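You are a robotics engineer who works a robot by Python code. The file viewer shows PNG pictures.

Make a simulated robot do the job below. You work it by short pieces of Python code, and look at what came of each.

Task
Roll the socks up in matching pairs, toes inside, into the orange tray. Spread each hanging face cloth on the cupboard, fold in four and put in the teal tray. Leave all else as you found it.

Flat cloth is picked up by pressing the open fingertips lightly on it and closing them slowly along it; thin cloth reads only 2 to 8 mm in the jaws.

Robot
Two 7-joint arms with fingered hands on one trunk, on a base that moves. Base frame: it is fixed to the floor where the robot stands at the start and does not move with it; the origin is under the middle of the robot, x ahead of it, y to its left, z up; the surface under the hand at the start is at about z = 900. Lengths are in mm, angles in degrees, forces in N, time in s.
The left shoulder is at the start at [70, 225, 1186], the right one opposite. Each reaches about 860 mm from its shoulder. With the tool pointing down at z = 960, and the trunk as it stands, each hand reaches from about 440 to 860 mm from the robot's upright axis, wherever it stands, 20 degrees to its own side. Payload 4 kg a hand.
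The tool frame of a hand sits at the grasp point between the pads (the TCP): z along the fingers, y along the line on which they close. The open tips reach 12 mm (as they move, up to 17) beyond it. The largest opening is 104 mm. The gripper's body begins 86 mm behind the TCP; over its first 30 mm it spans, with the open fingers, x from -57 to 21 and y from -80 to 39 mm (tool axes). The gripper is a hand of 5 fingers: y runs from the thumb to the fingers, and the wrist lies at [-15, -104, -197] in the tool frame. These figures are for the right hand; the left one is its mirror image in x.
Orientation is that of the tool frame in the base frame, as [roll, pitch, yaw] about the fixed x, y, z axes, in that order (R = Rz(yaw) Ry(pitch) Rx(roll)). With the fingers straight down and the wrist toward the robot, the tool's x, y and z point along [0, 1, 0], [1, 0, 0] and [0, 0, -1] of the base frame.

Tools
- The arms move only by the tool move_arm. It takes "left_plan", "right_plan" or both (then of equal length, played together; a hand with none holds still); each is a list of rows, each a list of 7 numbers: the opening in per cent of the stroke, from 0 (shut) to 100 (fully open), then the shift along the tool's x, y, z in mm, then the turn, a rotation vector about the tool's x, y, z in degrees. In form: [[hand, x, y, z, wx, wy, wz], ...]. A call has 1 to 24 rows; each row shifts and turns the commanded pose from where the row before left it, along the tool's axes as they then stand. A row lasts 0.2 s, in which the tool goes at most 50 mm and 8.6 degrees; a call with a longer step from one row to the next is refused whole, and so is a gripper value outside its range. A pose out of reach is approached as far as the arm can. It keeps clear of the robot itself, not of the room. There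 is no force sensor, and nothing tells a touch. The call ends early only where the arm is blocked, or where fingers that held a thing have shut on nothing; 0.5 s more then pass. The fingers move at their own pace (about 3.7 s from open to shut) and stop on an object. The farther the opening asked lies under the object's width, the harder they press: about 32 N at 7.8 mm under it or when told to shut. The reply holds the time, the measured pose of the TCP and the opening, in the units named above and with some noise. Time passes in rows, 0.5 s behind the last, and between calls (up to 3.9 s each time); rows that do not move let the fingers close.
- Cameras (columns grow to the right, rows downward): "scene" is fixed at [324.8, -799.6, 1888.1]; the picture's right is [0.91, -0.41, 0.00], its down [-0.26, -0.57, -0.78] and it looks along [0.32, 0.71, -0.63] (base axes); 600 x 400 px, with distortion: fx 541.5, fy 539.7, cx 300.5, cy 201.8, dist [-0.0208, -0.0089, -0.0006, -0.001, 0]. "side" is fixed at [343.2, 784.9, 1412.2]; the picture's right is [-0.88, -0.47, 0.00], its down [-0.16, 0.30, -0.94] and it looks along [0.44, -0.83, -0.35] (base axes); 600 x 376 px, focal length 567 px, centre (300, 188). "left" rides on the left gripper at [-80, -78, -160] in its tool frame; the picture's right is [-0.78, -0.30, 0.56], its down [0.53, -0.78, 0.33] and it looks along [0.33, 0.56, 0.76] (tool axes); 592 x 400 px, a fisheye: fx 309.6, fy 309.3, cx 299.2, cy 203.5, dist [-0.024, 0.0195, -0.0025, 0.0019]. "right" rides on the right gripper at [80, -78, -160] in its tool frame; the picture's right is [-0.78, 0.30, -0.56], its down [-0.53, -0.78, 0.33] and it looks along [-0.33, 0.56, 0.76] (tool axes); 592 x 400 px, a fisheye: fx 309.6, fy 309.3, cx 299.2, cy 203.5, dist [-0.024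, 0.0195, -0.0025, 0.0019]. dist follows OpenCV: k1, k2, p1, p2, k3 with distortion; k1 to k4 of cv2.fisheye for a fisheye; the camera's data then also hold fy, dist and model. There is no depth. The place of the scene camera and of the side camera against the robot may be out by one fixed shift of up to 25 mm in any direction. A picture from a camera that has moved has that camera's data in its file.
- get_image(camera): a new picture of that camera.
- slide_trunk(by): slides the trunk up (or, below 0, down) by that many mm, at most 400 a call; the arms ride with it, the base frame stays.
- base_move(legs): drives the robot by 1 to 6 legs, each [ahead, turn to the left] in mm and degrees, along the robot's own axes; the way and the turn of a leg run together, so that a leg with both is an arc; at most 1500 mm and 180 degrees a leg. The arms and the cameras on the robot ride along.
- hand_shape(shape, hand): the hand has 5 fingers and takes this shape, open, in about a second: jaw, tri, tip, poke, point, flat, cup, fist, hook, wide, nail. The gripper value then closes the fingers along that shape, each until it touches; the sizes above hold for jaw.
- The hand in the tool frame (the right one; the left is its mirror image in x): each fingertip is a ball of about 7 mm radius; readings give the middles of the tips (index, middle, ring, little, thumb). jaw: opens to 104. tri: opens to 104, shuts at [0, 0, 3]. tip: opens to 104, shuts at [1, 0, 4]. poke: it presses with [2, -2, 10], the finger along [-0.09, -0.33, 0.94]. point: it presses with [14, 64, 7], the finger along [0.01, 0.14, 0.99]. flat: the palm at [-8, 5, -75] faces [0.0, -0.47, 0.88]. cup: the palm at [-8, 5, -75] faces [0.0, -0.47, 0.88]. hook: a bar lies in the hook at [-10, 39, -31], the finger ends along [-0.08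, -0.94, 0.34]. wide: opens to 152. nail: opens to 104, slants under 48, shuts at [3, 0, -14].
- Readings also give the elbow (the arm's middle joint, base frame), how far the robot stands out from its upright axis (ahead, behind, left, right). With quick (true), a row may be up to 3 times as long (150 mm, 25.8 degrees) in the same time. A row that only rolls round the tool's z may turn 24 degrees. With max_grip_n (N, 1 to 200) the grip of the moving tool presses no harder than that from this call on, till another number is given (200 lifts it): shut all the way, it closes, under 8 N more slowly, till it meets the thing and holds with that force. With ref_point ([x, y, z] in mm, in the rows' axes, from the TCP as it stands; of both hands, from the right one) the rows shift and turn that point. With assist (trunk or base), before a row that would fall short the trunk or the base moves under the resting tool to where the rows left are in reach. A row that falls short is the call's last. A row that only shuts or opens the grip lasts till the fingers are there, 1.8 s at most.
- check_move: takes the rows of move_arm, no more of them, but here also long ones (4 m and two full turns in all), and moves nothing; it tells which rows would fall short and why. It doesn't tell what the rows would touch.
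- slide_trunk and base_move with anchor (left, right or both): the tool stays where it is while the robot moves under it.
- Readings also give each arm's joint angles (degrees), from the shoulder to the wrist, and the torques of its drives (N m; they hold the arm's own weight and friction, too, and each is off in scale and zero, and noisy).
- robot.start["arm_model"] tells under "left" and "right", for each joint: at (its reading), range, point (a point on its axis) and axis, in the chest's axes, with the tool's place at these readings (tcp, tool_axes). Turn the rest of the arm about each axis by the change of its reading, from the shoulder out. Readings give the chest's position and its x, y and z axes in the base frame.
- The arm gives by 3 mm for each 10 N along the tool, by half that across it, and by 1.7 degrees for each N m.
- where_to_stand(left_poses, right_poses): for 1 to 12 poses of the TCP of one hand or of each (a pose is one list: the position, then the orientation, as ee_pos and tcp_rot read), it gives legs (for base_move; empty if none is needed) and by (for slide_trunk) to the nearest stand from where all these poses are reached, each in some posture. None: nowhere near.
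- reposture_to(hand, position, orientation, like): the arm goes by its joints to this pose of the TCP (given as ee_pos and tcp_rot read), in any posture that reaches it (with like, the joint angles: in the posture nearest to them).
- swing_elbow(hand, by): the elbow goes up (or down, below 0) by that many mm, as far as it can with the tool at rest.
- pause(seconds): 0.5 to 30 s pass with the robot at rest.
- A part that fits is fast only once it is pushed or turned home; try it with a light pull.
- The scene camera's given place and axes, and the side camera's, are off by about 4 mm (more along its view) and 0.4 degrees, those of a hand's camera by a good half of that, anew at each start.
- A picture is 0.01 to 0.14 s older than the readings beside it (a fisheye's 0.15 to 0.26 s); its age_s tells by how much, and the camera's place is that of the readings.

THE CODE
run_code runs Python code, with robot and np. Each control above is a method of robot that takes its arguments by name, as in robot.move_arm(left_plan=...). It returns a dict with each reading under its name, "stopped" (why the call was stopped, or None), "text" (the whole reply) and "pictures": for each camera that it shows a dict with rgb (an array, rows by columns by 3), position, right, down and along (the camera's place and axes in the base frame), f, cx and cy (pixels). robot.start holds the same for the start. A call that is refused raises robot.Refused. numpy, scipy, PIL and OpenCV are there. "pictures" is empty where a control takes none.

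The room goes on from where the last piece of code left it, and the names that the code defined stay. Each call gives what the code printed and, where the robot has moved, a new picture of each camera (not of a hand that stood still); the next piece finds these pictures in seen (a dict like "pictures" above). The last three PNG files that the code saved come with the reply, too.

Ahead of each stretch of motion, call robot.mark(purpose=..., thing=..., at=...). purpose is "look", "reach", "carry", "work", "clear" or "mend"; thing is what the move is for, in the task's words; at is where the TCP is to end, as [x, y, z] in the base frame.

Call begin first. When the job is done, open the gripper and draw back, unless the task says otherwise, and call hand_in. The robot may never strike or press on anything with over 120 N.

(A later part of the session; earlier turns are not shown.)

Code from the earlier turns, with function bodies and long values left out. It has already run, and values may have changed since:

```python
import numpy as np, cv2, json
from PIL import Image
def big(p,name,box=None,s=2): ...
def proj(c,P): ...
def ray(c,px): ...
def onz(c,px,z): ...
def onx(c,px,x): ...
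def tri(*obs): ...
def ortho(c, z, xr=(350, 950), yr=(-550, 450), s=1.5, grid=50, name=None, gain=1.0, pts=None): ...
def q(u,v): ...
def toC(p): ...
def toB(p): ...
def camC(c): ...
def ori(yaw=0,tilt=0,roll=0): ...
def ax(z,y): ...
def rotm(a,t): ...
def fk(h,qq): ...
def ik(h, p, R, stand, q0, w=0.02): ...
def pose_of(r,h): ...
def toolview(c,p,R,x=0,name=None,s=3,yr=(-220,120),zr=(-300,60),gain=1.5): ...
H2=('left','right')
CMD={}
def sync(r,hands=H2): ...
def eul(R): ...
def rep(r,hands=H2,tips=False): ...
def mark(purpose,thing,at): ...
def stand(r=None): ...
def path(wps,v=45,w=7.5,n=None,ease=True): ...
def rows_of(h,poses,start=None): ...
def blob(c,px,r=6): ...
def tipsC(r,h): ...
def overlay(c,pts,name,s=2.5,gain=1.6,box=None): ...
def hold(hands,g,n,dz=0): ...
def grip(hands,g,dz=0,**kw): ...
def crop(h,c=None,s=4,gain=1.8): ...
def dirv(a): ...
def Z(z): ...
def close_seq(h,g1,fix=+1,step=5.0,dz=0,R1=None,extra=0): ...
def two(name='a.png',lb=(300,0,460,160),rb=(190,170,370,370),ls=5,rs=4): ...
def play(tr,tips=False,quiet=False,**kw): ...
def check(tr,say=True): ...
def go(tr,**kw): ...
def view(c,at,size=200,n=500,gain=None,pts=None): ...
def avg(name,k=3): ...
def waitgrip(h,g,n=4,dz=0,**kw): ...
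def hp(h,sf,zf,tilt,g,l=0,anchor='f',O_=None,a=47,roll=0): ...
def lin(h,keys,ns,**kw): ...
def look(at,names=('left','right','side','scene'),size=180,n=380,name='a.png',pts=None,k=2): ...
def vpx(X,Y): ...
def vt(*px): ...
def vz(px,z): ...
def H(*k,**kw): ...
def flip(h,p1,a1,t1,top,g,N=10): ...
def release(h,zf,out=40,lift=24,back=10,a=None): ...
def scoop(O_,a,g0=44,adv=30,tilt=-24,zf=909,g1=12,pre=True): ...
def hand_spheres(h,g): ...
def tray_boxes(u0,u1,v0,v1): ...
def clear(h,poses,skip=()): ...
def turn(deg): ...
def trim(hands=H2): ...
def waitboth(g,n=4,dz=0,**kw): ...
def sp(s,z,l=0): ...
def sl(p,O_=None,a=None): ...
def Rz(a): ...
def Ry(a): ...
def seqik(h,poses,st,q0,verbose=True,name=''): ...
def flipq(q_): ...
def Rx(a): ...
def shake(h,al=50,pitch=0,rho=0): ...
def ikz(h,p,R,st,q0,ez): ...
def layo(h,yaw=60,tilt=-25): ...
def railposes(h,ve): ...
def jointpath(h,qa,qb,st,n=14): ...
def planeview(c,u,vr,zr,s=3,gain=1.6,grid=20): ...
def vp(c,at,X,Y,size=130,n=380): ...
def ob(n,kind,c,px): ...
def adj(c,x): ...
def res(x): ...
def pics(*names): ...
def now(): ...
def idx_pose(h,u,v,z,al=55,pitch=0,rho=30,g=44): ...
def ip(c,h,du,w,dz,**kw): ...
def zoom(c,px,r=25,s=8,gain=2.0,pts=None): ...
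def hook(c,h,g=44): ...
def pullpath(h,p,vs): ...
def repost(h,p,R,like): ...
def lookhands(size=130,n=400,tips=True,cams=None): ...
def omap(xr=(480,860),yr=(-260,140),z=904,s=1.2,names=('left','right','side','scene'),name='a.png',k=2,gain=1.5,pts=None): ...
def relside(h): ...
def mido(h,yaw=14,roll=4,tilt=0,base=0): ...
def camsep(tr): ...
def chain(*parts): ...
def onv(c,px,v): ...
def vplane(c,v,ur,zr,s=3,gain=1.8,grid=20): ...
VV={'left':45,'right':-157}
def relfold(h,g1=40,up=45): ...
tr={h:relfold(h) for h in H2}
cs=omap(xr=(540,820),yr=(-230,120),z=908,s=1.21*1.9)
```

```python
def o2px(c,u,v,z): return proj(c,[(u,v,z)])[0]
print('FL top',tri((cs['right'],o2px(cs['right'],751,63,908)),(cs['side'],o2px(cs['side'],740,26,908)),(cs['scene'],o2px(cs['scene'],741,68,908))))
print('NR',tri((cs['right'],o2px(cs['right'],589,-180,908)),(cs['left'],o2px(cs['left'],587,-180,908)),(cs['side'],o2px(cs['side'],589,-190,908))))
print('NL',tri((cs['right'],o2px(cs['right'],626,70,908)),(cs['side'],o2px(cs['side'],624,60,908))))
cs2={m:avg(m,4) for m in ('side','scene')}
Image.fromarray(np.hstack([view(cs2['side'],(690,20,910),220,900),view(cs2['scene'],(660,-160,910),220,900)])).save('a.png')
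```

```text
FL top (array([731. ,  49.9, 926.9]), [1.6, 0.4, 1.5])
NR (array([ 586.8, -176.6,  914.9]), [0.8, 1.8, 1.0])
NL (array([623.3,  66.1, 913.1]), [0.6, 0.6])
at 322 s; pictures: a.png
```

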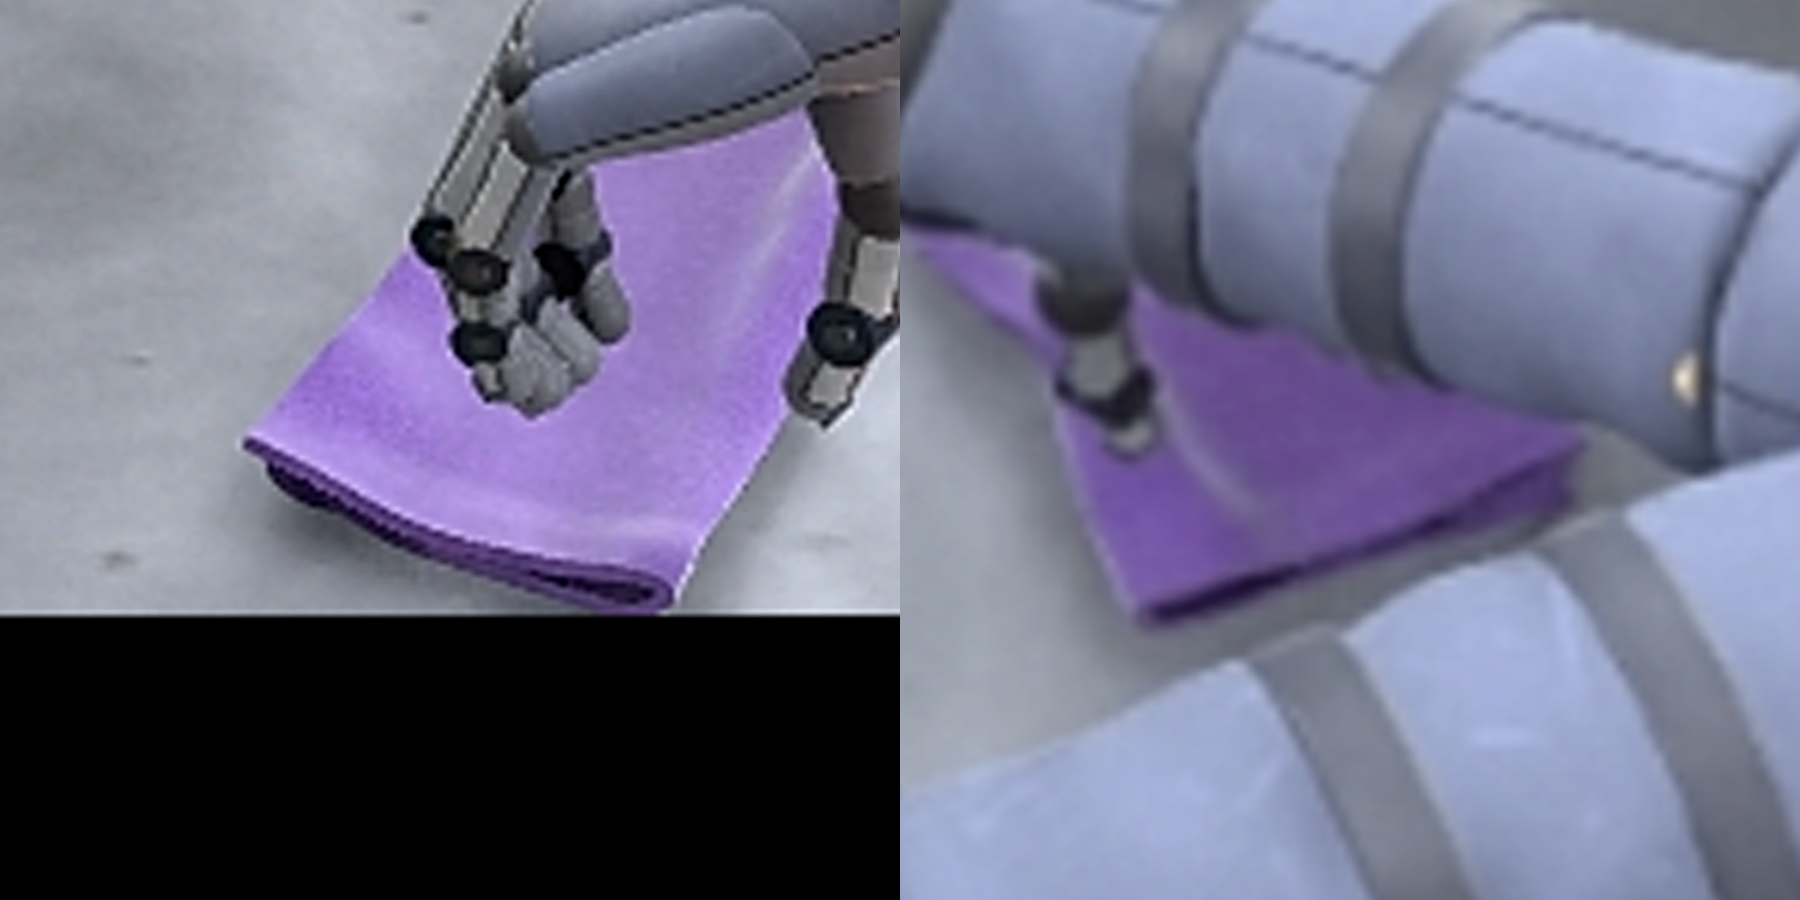

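```python
def two(h,F,T,roll=0):
    """pose from the middles of the finger tips F and the thumb tip T"""
    F=np.array(F,float);T=np.array(T,float);d=F-T;L=np.linalg.norm(d)
    gap=np.sqrt(L*L-1.5**2);g=gap-14.5
    yaw=np.degrees(np.arctan2(d[1],d[0]));tilt=np.degrees(np.arcsin(d[2]/L)+np.arctan2(1.5,gap))
    R=ori(yaw,tilt,roll);return (F-R@np.array([0,g/2+7,3.8]),R,g)
def edgepinch(h,E,a,low='t',out=11,inn=34,zl=908.6,zp=915,roll=0,gend=24,step=4.8,pinmove=0):
    """E: point on the edge, a: direction into the cloth; low digit on the table advances, the other pins"""
    E=np.array([E[0],E[1],0.]);d=dirv(a)
    def P(sl_,sp,dz=0):
        Lw=E+sl_*d+Z(zl+dz);Pn=E+sp*d+Z(zp+dz)
        return two(h,Pn,Lw,roll) if low=='t' else two(h,Lw,Pn,roll)
    n=int(np.ceil((out+inn-gend)/step));seq=[]
    for i in range(1,n+1):
        x=i/n;sp=inn-pinmove*x;seq.append(P(sp-(out+inn)+(out+inn-gend)*x,sp))
    return P(-out,inn,22),P(-out,inn),seq
EP={'left':edgepinch('left',(620,44),-15,roll=-2,inn=36),'right':edgepinch('right',(593,-154),-2,roll=2,inn=36)}
for h in H2: print(h,[(a[0].round(1).tolist(),eul(a[1]).round().tolist(),round(a[2])) for a in [EP[h][1]]+EP[h][2]])
mark('mend','purple face cloth',EP['left'][2][-1][0])
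t1=path({h:[EP[h][0],EP[h][1]] for h in H2},v=[16,9])
t2={h:EP[h][2]+[(EP[h][2][-1][0]+Z(.3*i),EP[h][2][-1][1],2) for i in range(1,6)] for h in H2}
tr={h:t1[h]+t2[h] for h in H2};print(camsep(tr),{h:clear(h,tr[h]) for h in H2})
r=go(tr,tips=True,max_grip_n=8)
cs=lookhands(size=160,tips=False)
```

```text
left [([631.9, 41.0, 914.8], [-15.0, 10.0, -2.0], 33), ([634.0, 40.4, 914.8], [-15.0, 11.0, -2.0], 28), ([636.2, 39.8, 914.8], [-15.0, 12.0, -2.0], 24), ([638.3, 39.2, 914.8], [-15.0, 13.0, -2.0], 19), ([640.4, 38.7, 914.8], [-15.0, 16.0, -2.0], 15), ([642.5, 38.1, 914.8], [-15.0, 18.0, -2.0], 10)]
right [([605.2, -154.6, 914.8], [-2.0, 10.0, 2.0], 33), ([607.5, -154.6, 914.8], [-2.0, 11.0, 2.0], 28), ([609.7, -154.7, 914.8], [-2.0, 12.0, 2.0], 24), ([611.9, -154.8, 914.8], [-2.0, 13.0, 2.0], 19), ([614.1, -154.9, 914.8], [-2.0, 16.0, 2.0], 15), ([616.3, -154.9, 914.8], [-2.0, 18.0, 2.0], 10)]
(73, 2) {'left': {'cup': (-0.7, 10, 20)}, 'right': {'cup': (-0.7, 10, 20)}}
t 326.2 stopped None
left [642.   38.2 916.8] d [-0.6  0.1  0.5] ypr [-15.1  18.2  -2.1] dR 0.3 grip 12.9 q [64, 56, -84, 123, 27, -45, 59] elb [292.0, 337.0, 1104.0]
   tips [[-6.2, 12.1, 3.1], [10.8, 12.1, 3.5], [27.2, 9.1, -0.1], [42.7, 11.2, -11.9], [-1.2, -7.0, 1.5]] tq [11.68, 1.78, 6.75, 0.9, -0.56, 0.43, -0.21]
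right [ 616.2 -154.5  916.1] d [-0.   0.4 -0.2] ypr [-2.  18.2  2. ] dR 0.2 grip 15.5 q [91, 19, -117, 130, 31, -106, 132] elb [617.0, -409.0, 1185.0]
   tips [[6.1, 13.1, 3.1], [-11.2, 13.6, 3.1], [-28.1, 8.9, -0.4], [-43.3, 11.5, -11.7], [1.7, -8.0, 0.5]] tq [13.47, 0.07, 4.77, 1.17, -0.64, -0.63, -0.06]
at 326 s; pictures: scene, right, left, side, a.png
```

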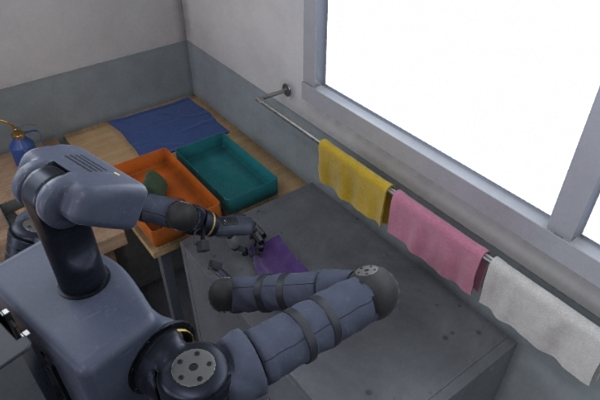

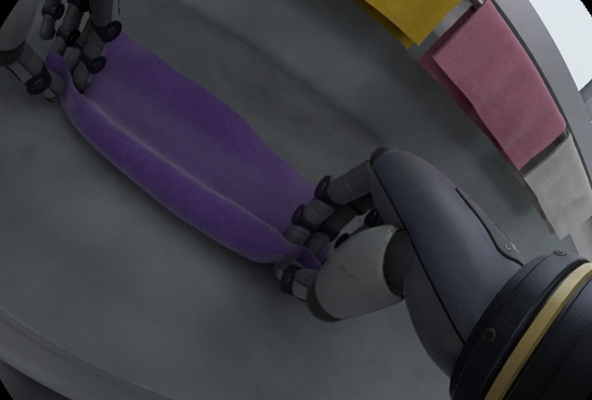

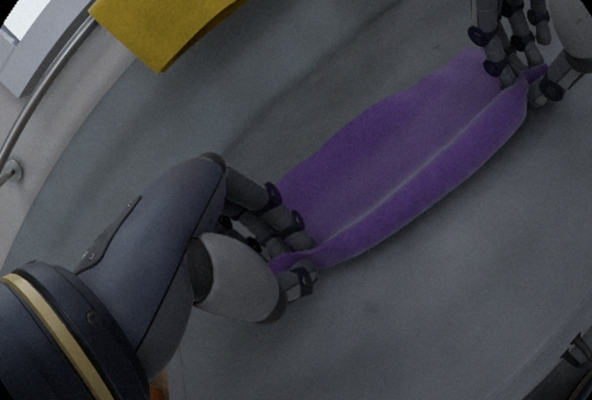

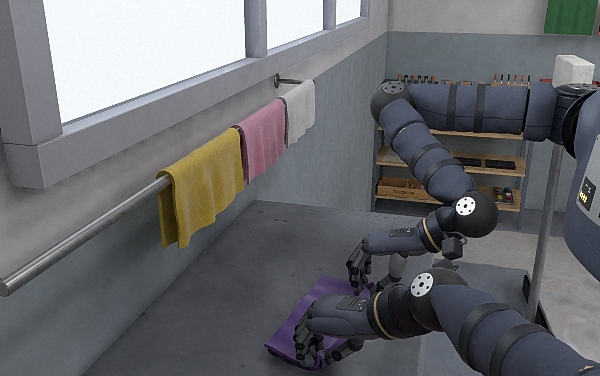

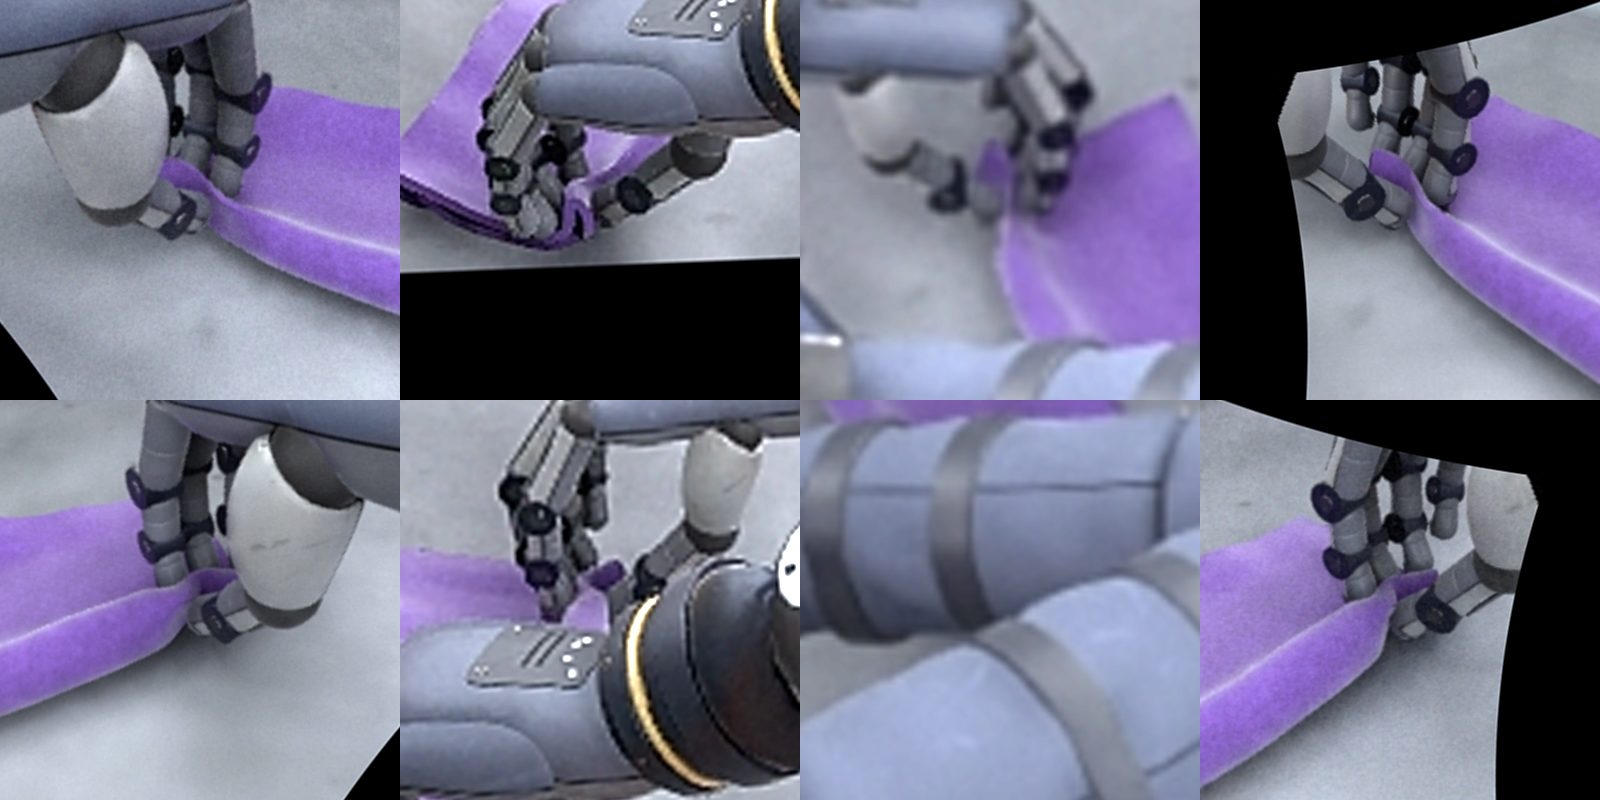

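```python
VV={'left':40,'right':-156.5}
mark('mend','purple face cloth',(775,40,1042))
P0={h:CMD[h][0].copy() for h in H2}
tr=path({h:[(P0[h]+Z(5),CMD[h][1],2),(P0[h]+np.array([8,0,45]),mido(h,8,2,10,-6),2),((700,VV[h],1030),mido(h,8,2,2,-2),2),((775,VV[h],1042),mido(h,8,2,0),2)] for h in H2},v=[3,14,22,20])
print(camsep(tr),{h:clear(h,tr[h]) for h in H2})
r=go(tr,tips=True)
cs={m:avg(m,3) for m in ('left','right','side','scene')}
Image.fromarray(np.hstack([vplane(cs['side'],64,(710,840),(890,1060),3.5),vplane(cs['scene'],-180,(710,840),(890,1060),3.5),planeview(cs['right'],770,(-200,90),(890,1060),3.5)])).save('a.png')
```

```text
(71, 14) {'left': {'cup': (2.7, 0, 20)}, 'right': {'cup': (2.7, 0, 20)}}
t 329.7 stopped None
left [ 774.9   39.3 1042. ] d [-0.1 -0.7 -0. ] ypr [-8.3 -0.1 -1.9] dR 0.3 grip 7.0 q [91, 31, -82, 85, 71, -66, 35] elb [427.0, 257.0, 1194.0]
   tips [[-5.5, 10.2, 4.2], [11.0, 9.8, 2.2], [27.1, 5.0, 0.0], [42.2, 7.9, -13.6], [-1.0, -8.3, 1.5]] tq [17.11, -1.44, 7.18, -1.56, -0.51, 0.67, -0.14]
right [ 775.3 -155.9 1042.1] d [0.3 0.6 0.1] ypr [ 7.8 -0.1  2.2] dR 0.3 grip 8.1 q [105, 33, -100, 100, 66, -74, 78] elb [597.0, -493.0, 1257.0]
   tips [[6.3, 11.2, 4.2], [-9.9, 10.0, 3.6], [-28.4, 5.8, 0.4], [-43.4, 8.0, -11.4], [2.3, -9.1, 2.2]] tq [16.37, -0.5, 6.9, -1.53, -0.84, 0.17, -0.05]
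at 331 s; pictures: scene, right, left, side, a.png
```

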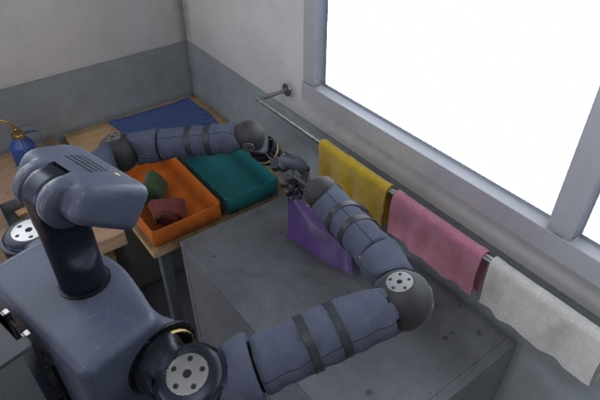

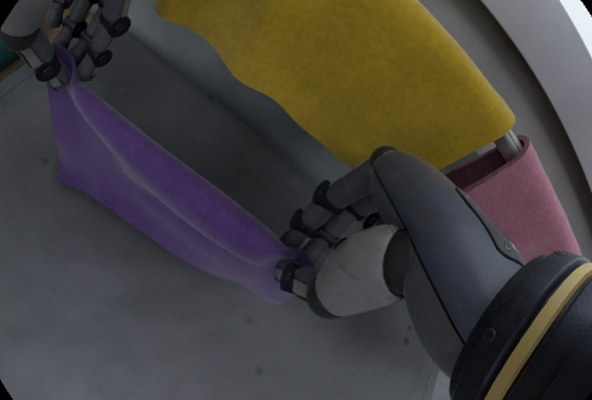

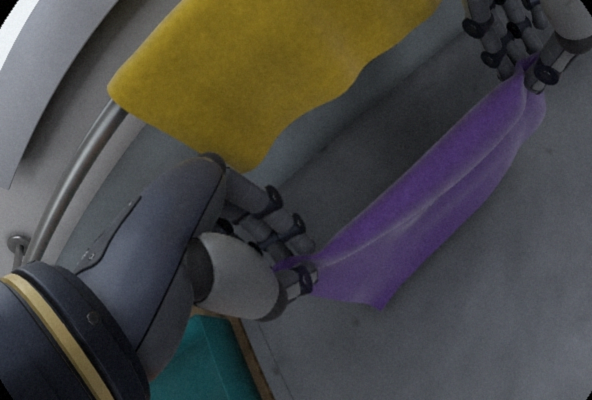

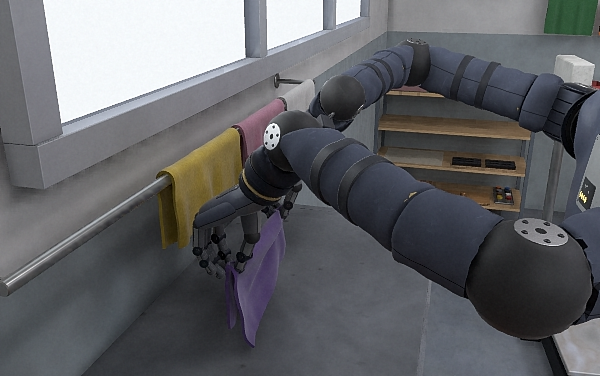

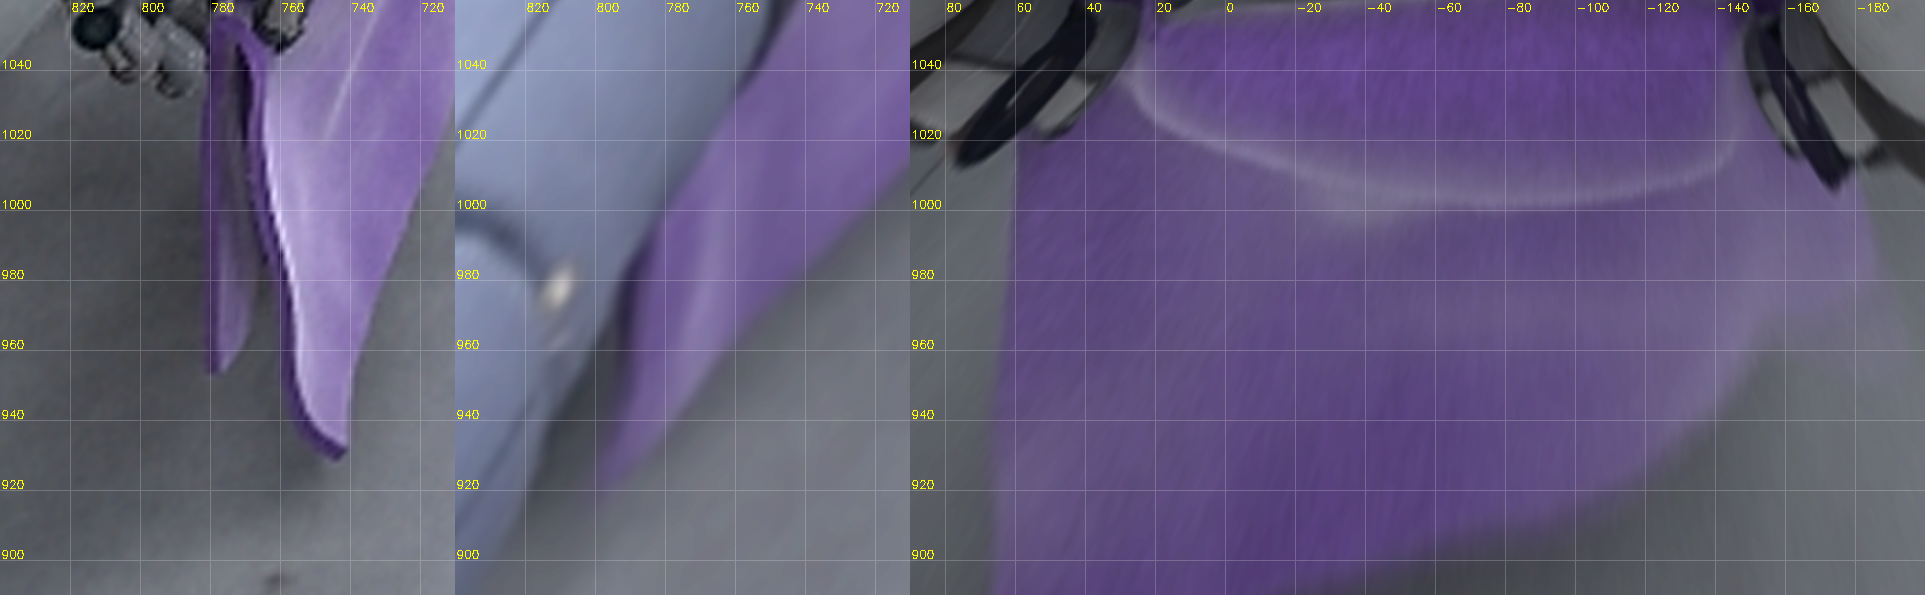

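```python
mark('mend','purple face cloth',(606,40,922))
tr=path({h:[((768,VV[h],1029),mido(h,8,2,0),2),((742,VV[h],1019),mido(h,8,2,0),2),((708,VV[h],1006),mido(h,8,2,2),2),((668,VV[h],976),mido(h,8,2,6),2),((632,VV[h],936),mido(h,8,2,10),2),((606,VV[h],922),mido(h,8,2,12),2)] for h in H2},v=[12,16,18,18,16,10])
r=go(tr,tips=True)
cs=omap(xr=(540,820),yr=(-230,120),z=908,s=1.21*1.9)
Image.fromarray(np.hstack([vplane(cs['side'],62,(570,770),(890,990),4),view(cs['scene'],(660,-160,910),220,400)])).save('b.png')
```

```text
t 334.9 stopped None
left [605.9  39.9 922. ] d [-0.1 -0.1 -0. ] ypr [-8.1 11.7 -1.8] dR 0.4 grip 7.0 q [70, 56, -87, 130, 29, -58, 66] elb [297.0, 339.0, 1120.0]
   tips [[-5.5, 10.2, 4.2], [11.2, 9.9, 4.1], [27.1, 5.0, 0.0], [42.2, 7.9, -13.6], [-0.8, -6.7, 1.6]] tq [11.3, 0.54, 5.76, 0.1, -0.67, 0.33, -0.26]
right [ 606.  -156.3  921.5] d [ 0.   0.2 -0.5] ypr [ 7.9 12.   1.8] dR 0.2 grip 7.8 q [91, 27, -113, 134, 30, -96, 120] elb [613.0, -454.0, 1187.0]
   tips [[6.3, 11.2, 4.2], [-9.9, 10.0, 3.6], [-28.4, 5.1, -0.2], [-43.4, 8.0, -11.4], [2.1, -7.6, 2.4]] tq [13.53, 0.32, 5.4, 0.98, -0.7, -0.41, -0.1]
at 335 s; pictures: scene, right, left, side, a.png, b.png
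```

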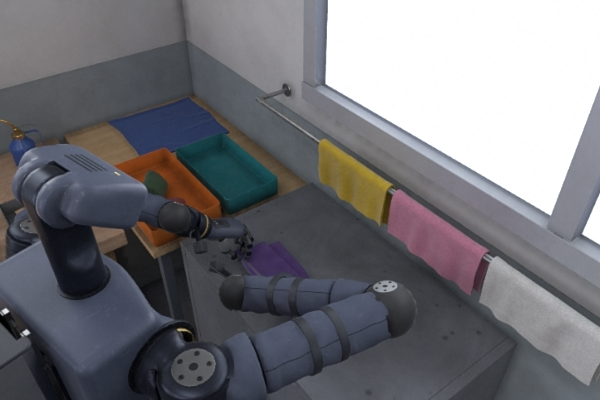

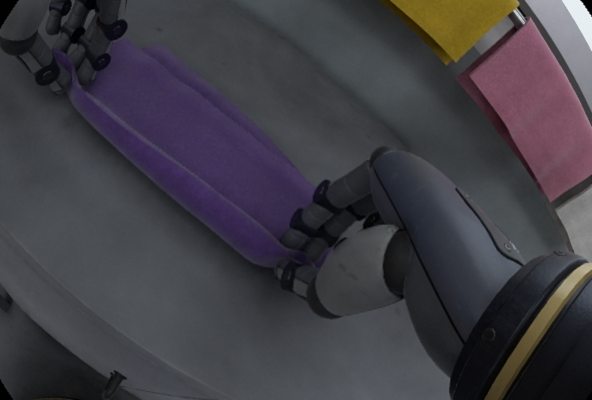

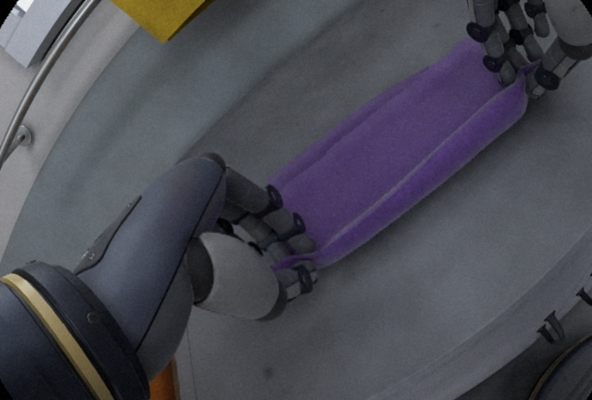

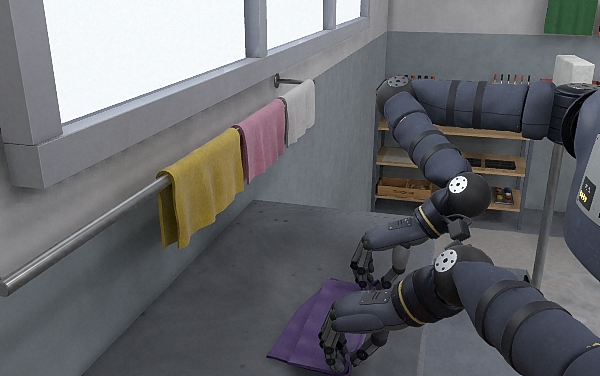

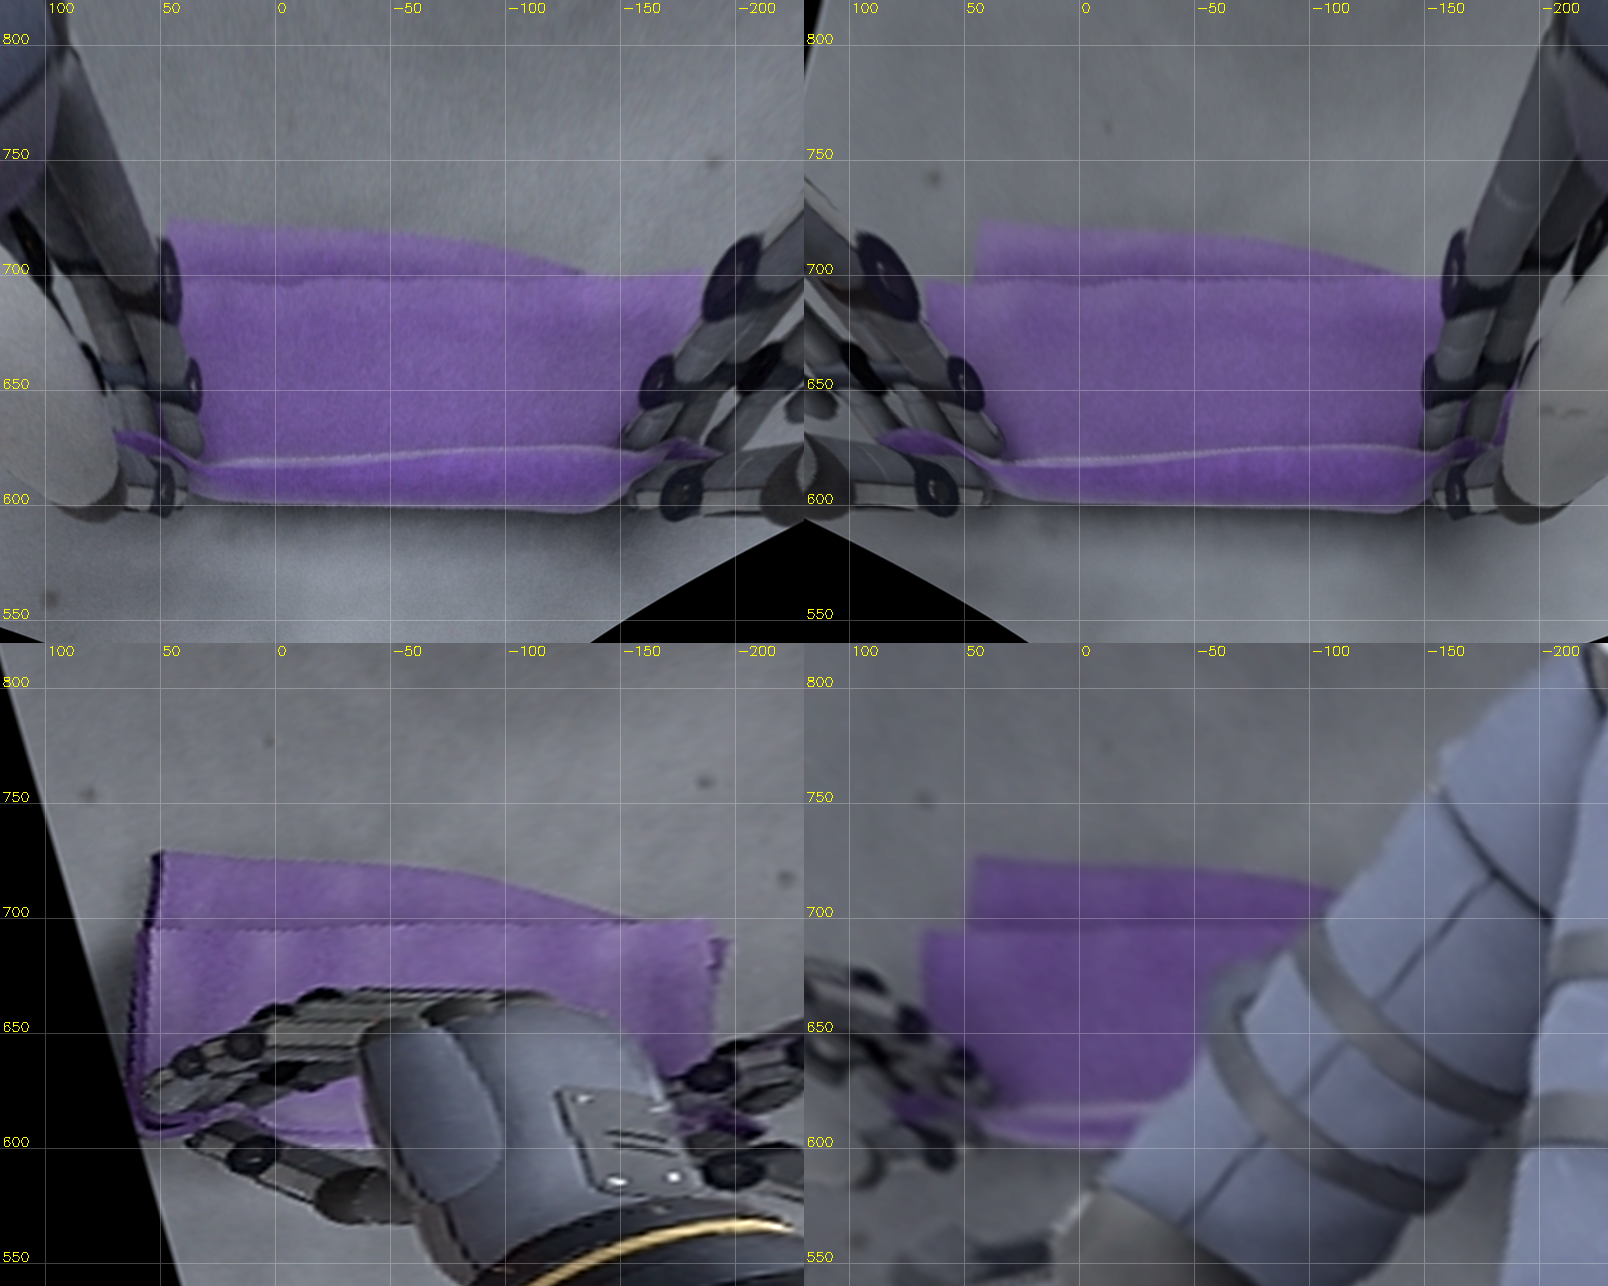

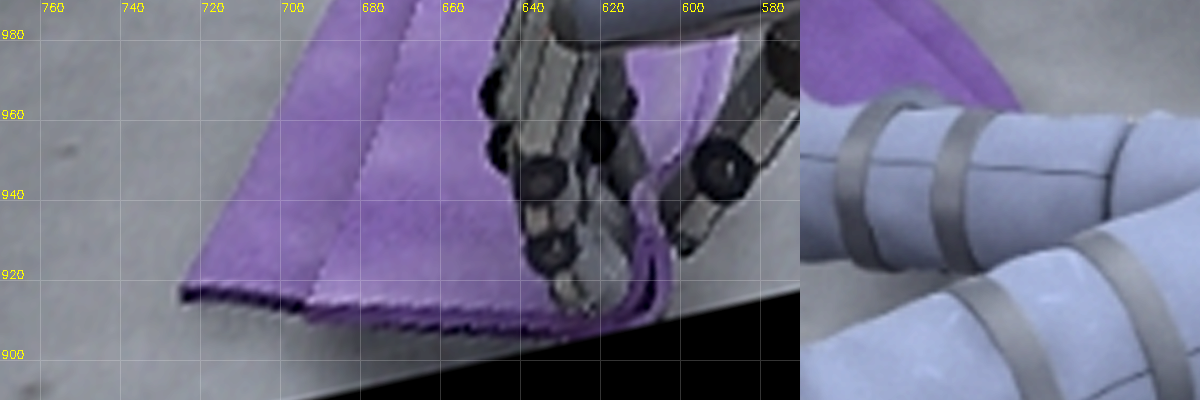

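```python
h='left';p,R,g=CMD[h];f=p+R@np.array([0,11,3.8]);print(f)
def fpose(f,R,g): return (np.array(f,float)-R@np.array([0,g/2+7,3.8]),R,g)
t=[]
for gg,s_,z,tl in [(13,0,919.5,8),(19,0,917.5,2),(25,1,915.5,-4),(30,4,914.8,-7),(34,9,914.8,-8),(36,15,914.8,-8)]:
    ff=f+s_*dirv(-18);ff[2]=z;t.append(fpose(ff,ori(-8,tl,-2),gg))
mark('work','purple face cloth',t[-1][0])
r=go({h:t},tips=True)
cs=omap(xr=(540,820),yr=(-230,120),z=908,s=1.21*1.9)
Image.fromarray(np.hstack([vplane(cs['side'],62,(570,770),(890,990),4),view(cs['scene'],(660,30,910),220,400)])).save('b.png')
```

```text
[617.41835379  38.26133363 920.57233199]
t 336.6 stopped None
left [607.6  36.7 922.9] d [-0.1 -0.5  0.9] ypr [-8.  -7.9 -1.8] dR 0.2 grip 37.7 q [80, 48, -88, 119, 59, -68, 54] elb [350.0, 317.0, 1146.0]
   tips [[-6.4, 25.2, 4.0], [10.3, 26.4, 3.9], [27.1, 24.3, -0.1], [41.4, 27.0, -12.2], [1.4, -26.6, 2.9]] tq [13.05, 0.01, 6.52, -0.19, -0.62, 0.4, -0.22]
at 337 s; pictures: scene, left, side, a.png, b.png
```

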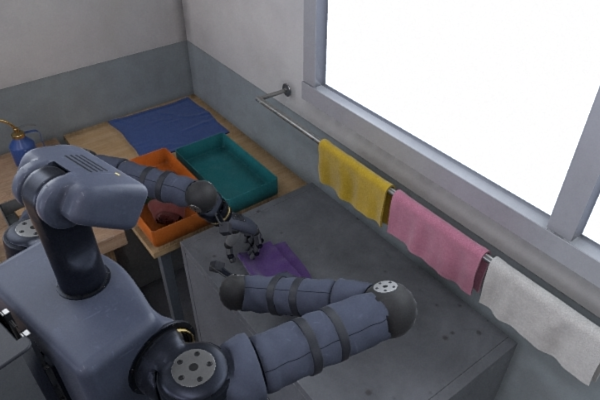

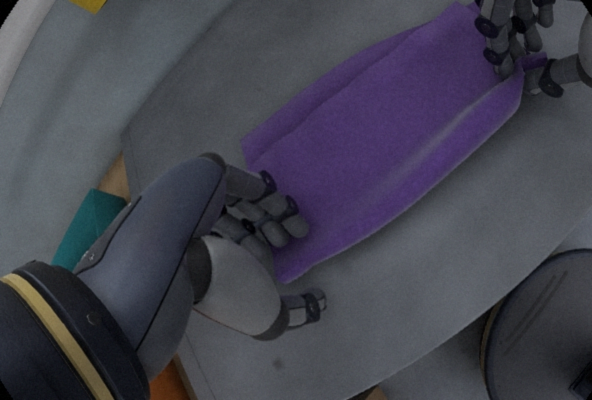

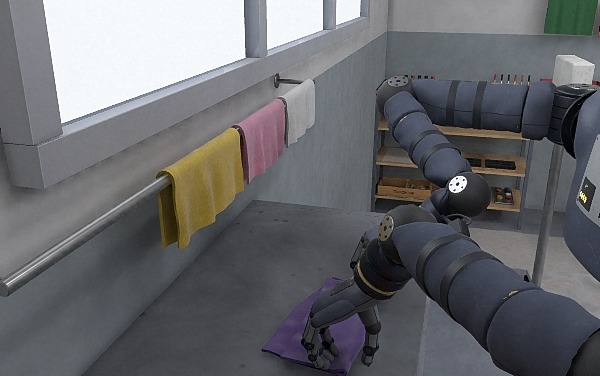

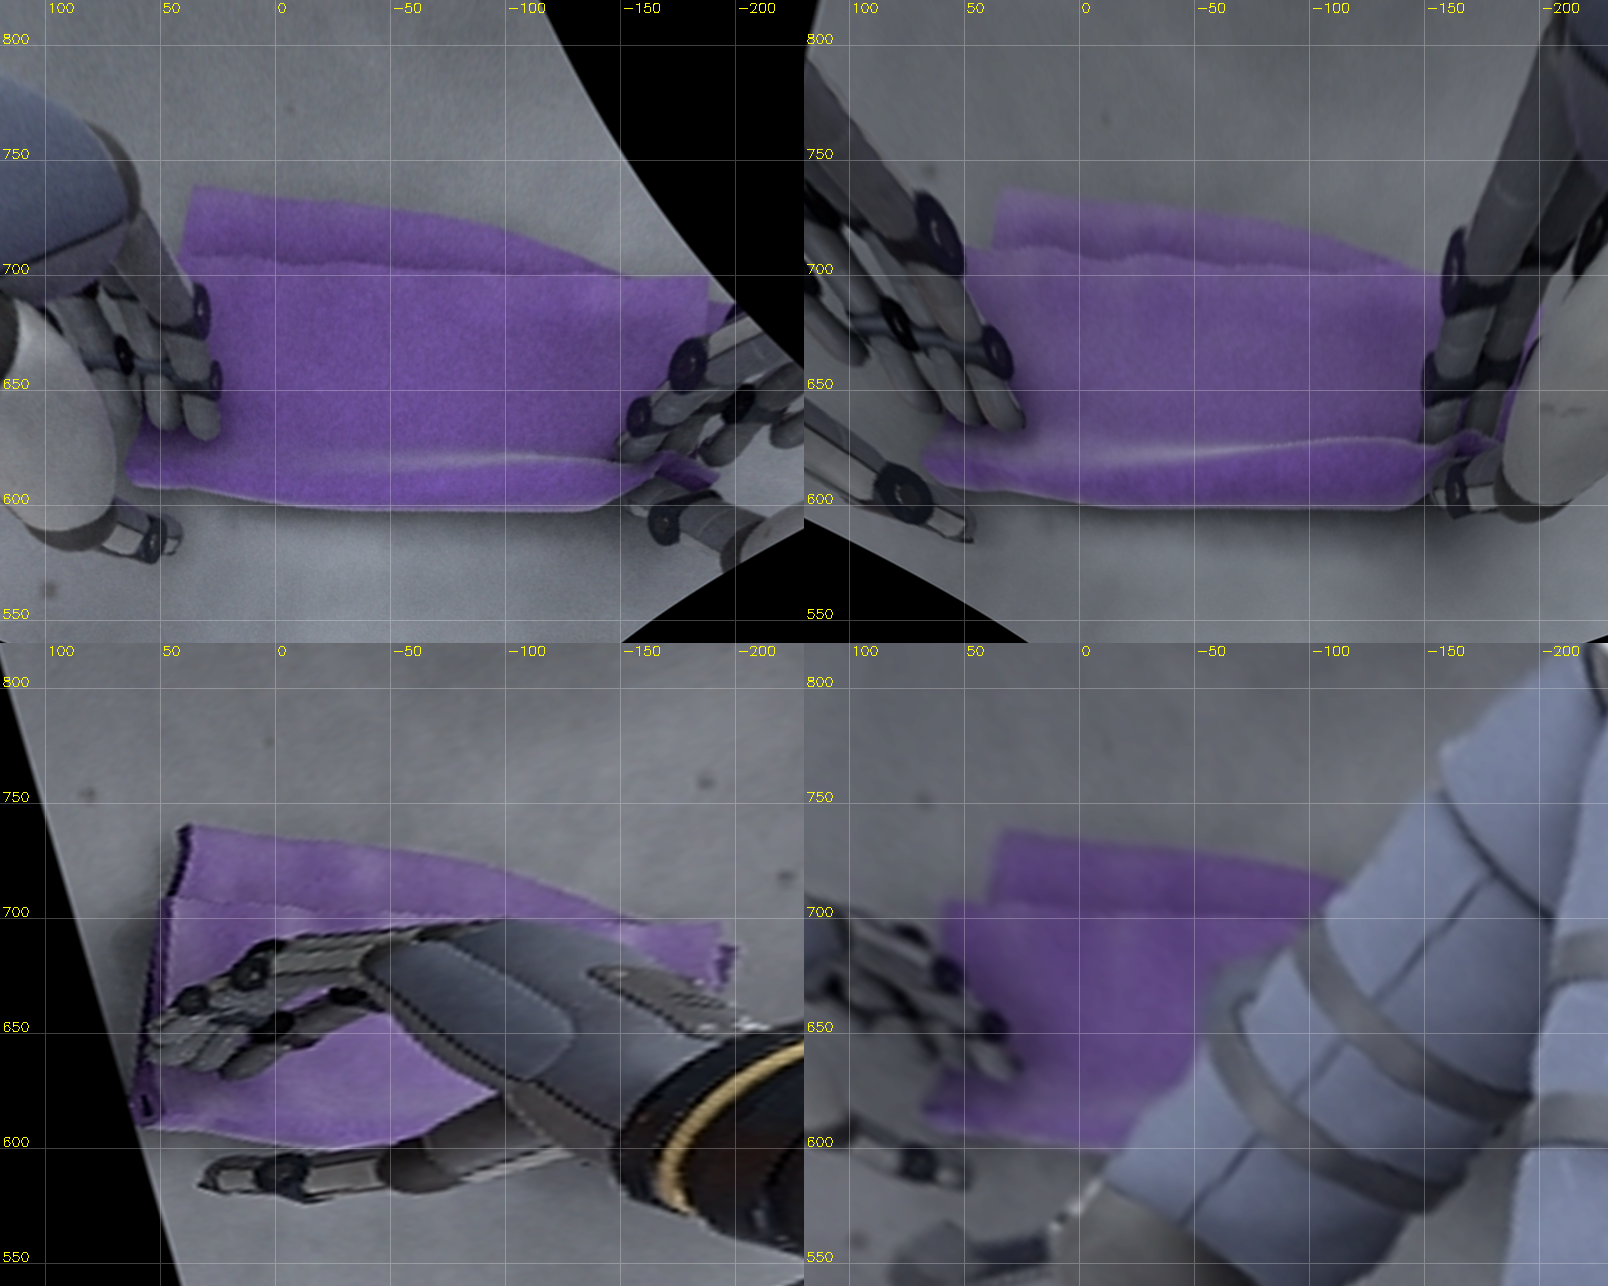

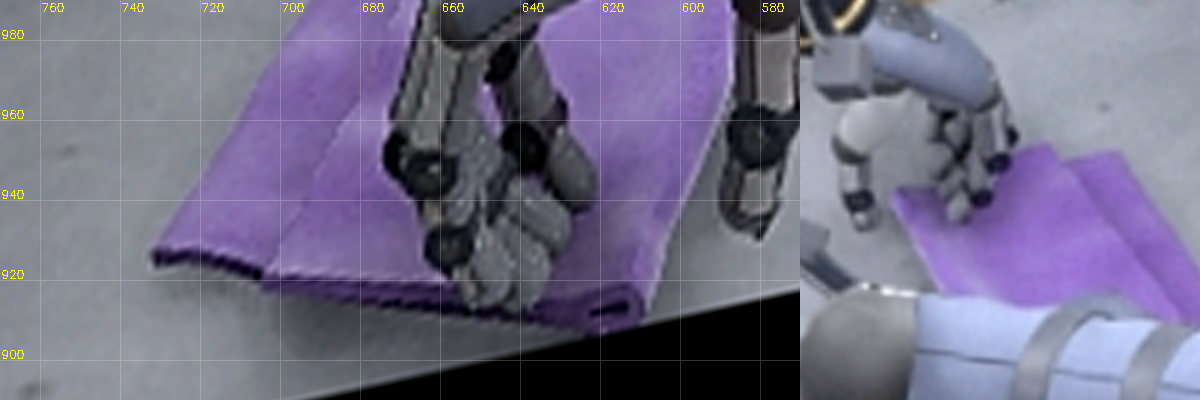

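```python
def tipoff(h,name,g):
    sg=1 if h=='right' else -1
    return {'i':np.array([6.*sg,g/2+7,3.8]),'m':np.array([-11.*sg,g/2+7,3.8]),'t':np.array([0,-g/2-7.5,2.3])}[name]
def twoI(h,I,T,roll=0):
    """pose from the index tip I and the thumb tip T"""
    I=np.array(I,float);T=np.array(T,float);F=I.copy()
    for _ in range(5):
        p,R,g=two(h,F,T,roll);F=F+(I-(p+R@tipoff(h,'i',g)))
    return two(h,F,T,roll)
tR=relfold('right',up=50)
hv=twoI('left',(731,24,945),(688,52,945),3)
p,R,g=CMD['left']
tL=path({'left':[(p+Z(14),R,g),(hv[0],hv[1],hv[2])]},n=len(tR))['left']
mark('work','purple face cloth',hv[0])
tr={'left':tL,'right':tR};print(camsep(tr))
r=go(tr)
cs=omap(xr=(570,770),yr=(-215,95),z=905,s=2.8,gain=1.8)
```

```text
(87, 3)
t 338.7 stopped None
left [711.1  40.3 948.1] d [ 0.3 -0.1 -0.1] ypr [-26.4   1.8   3.1] dR 0.3 grip 36.6 q [82, 42, -87, 100, 66, -53, 23] elb [380.0, 297.0, 1151.0]
right [ 596.6 -158.2  974.8] d [0.  0.3 0.2] ypr [7.9 0.2 1.8] dR 0.3 grip 38.9 q [99, 31, -102, 133, 55, -90, 111] elb [606.0, -478.0, 1228.0]
at 339 s; pictures: scene, right, left, side, a.png
```

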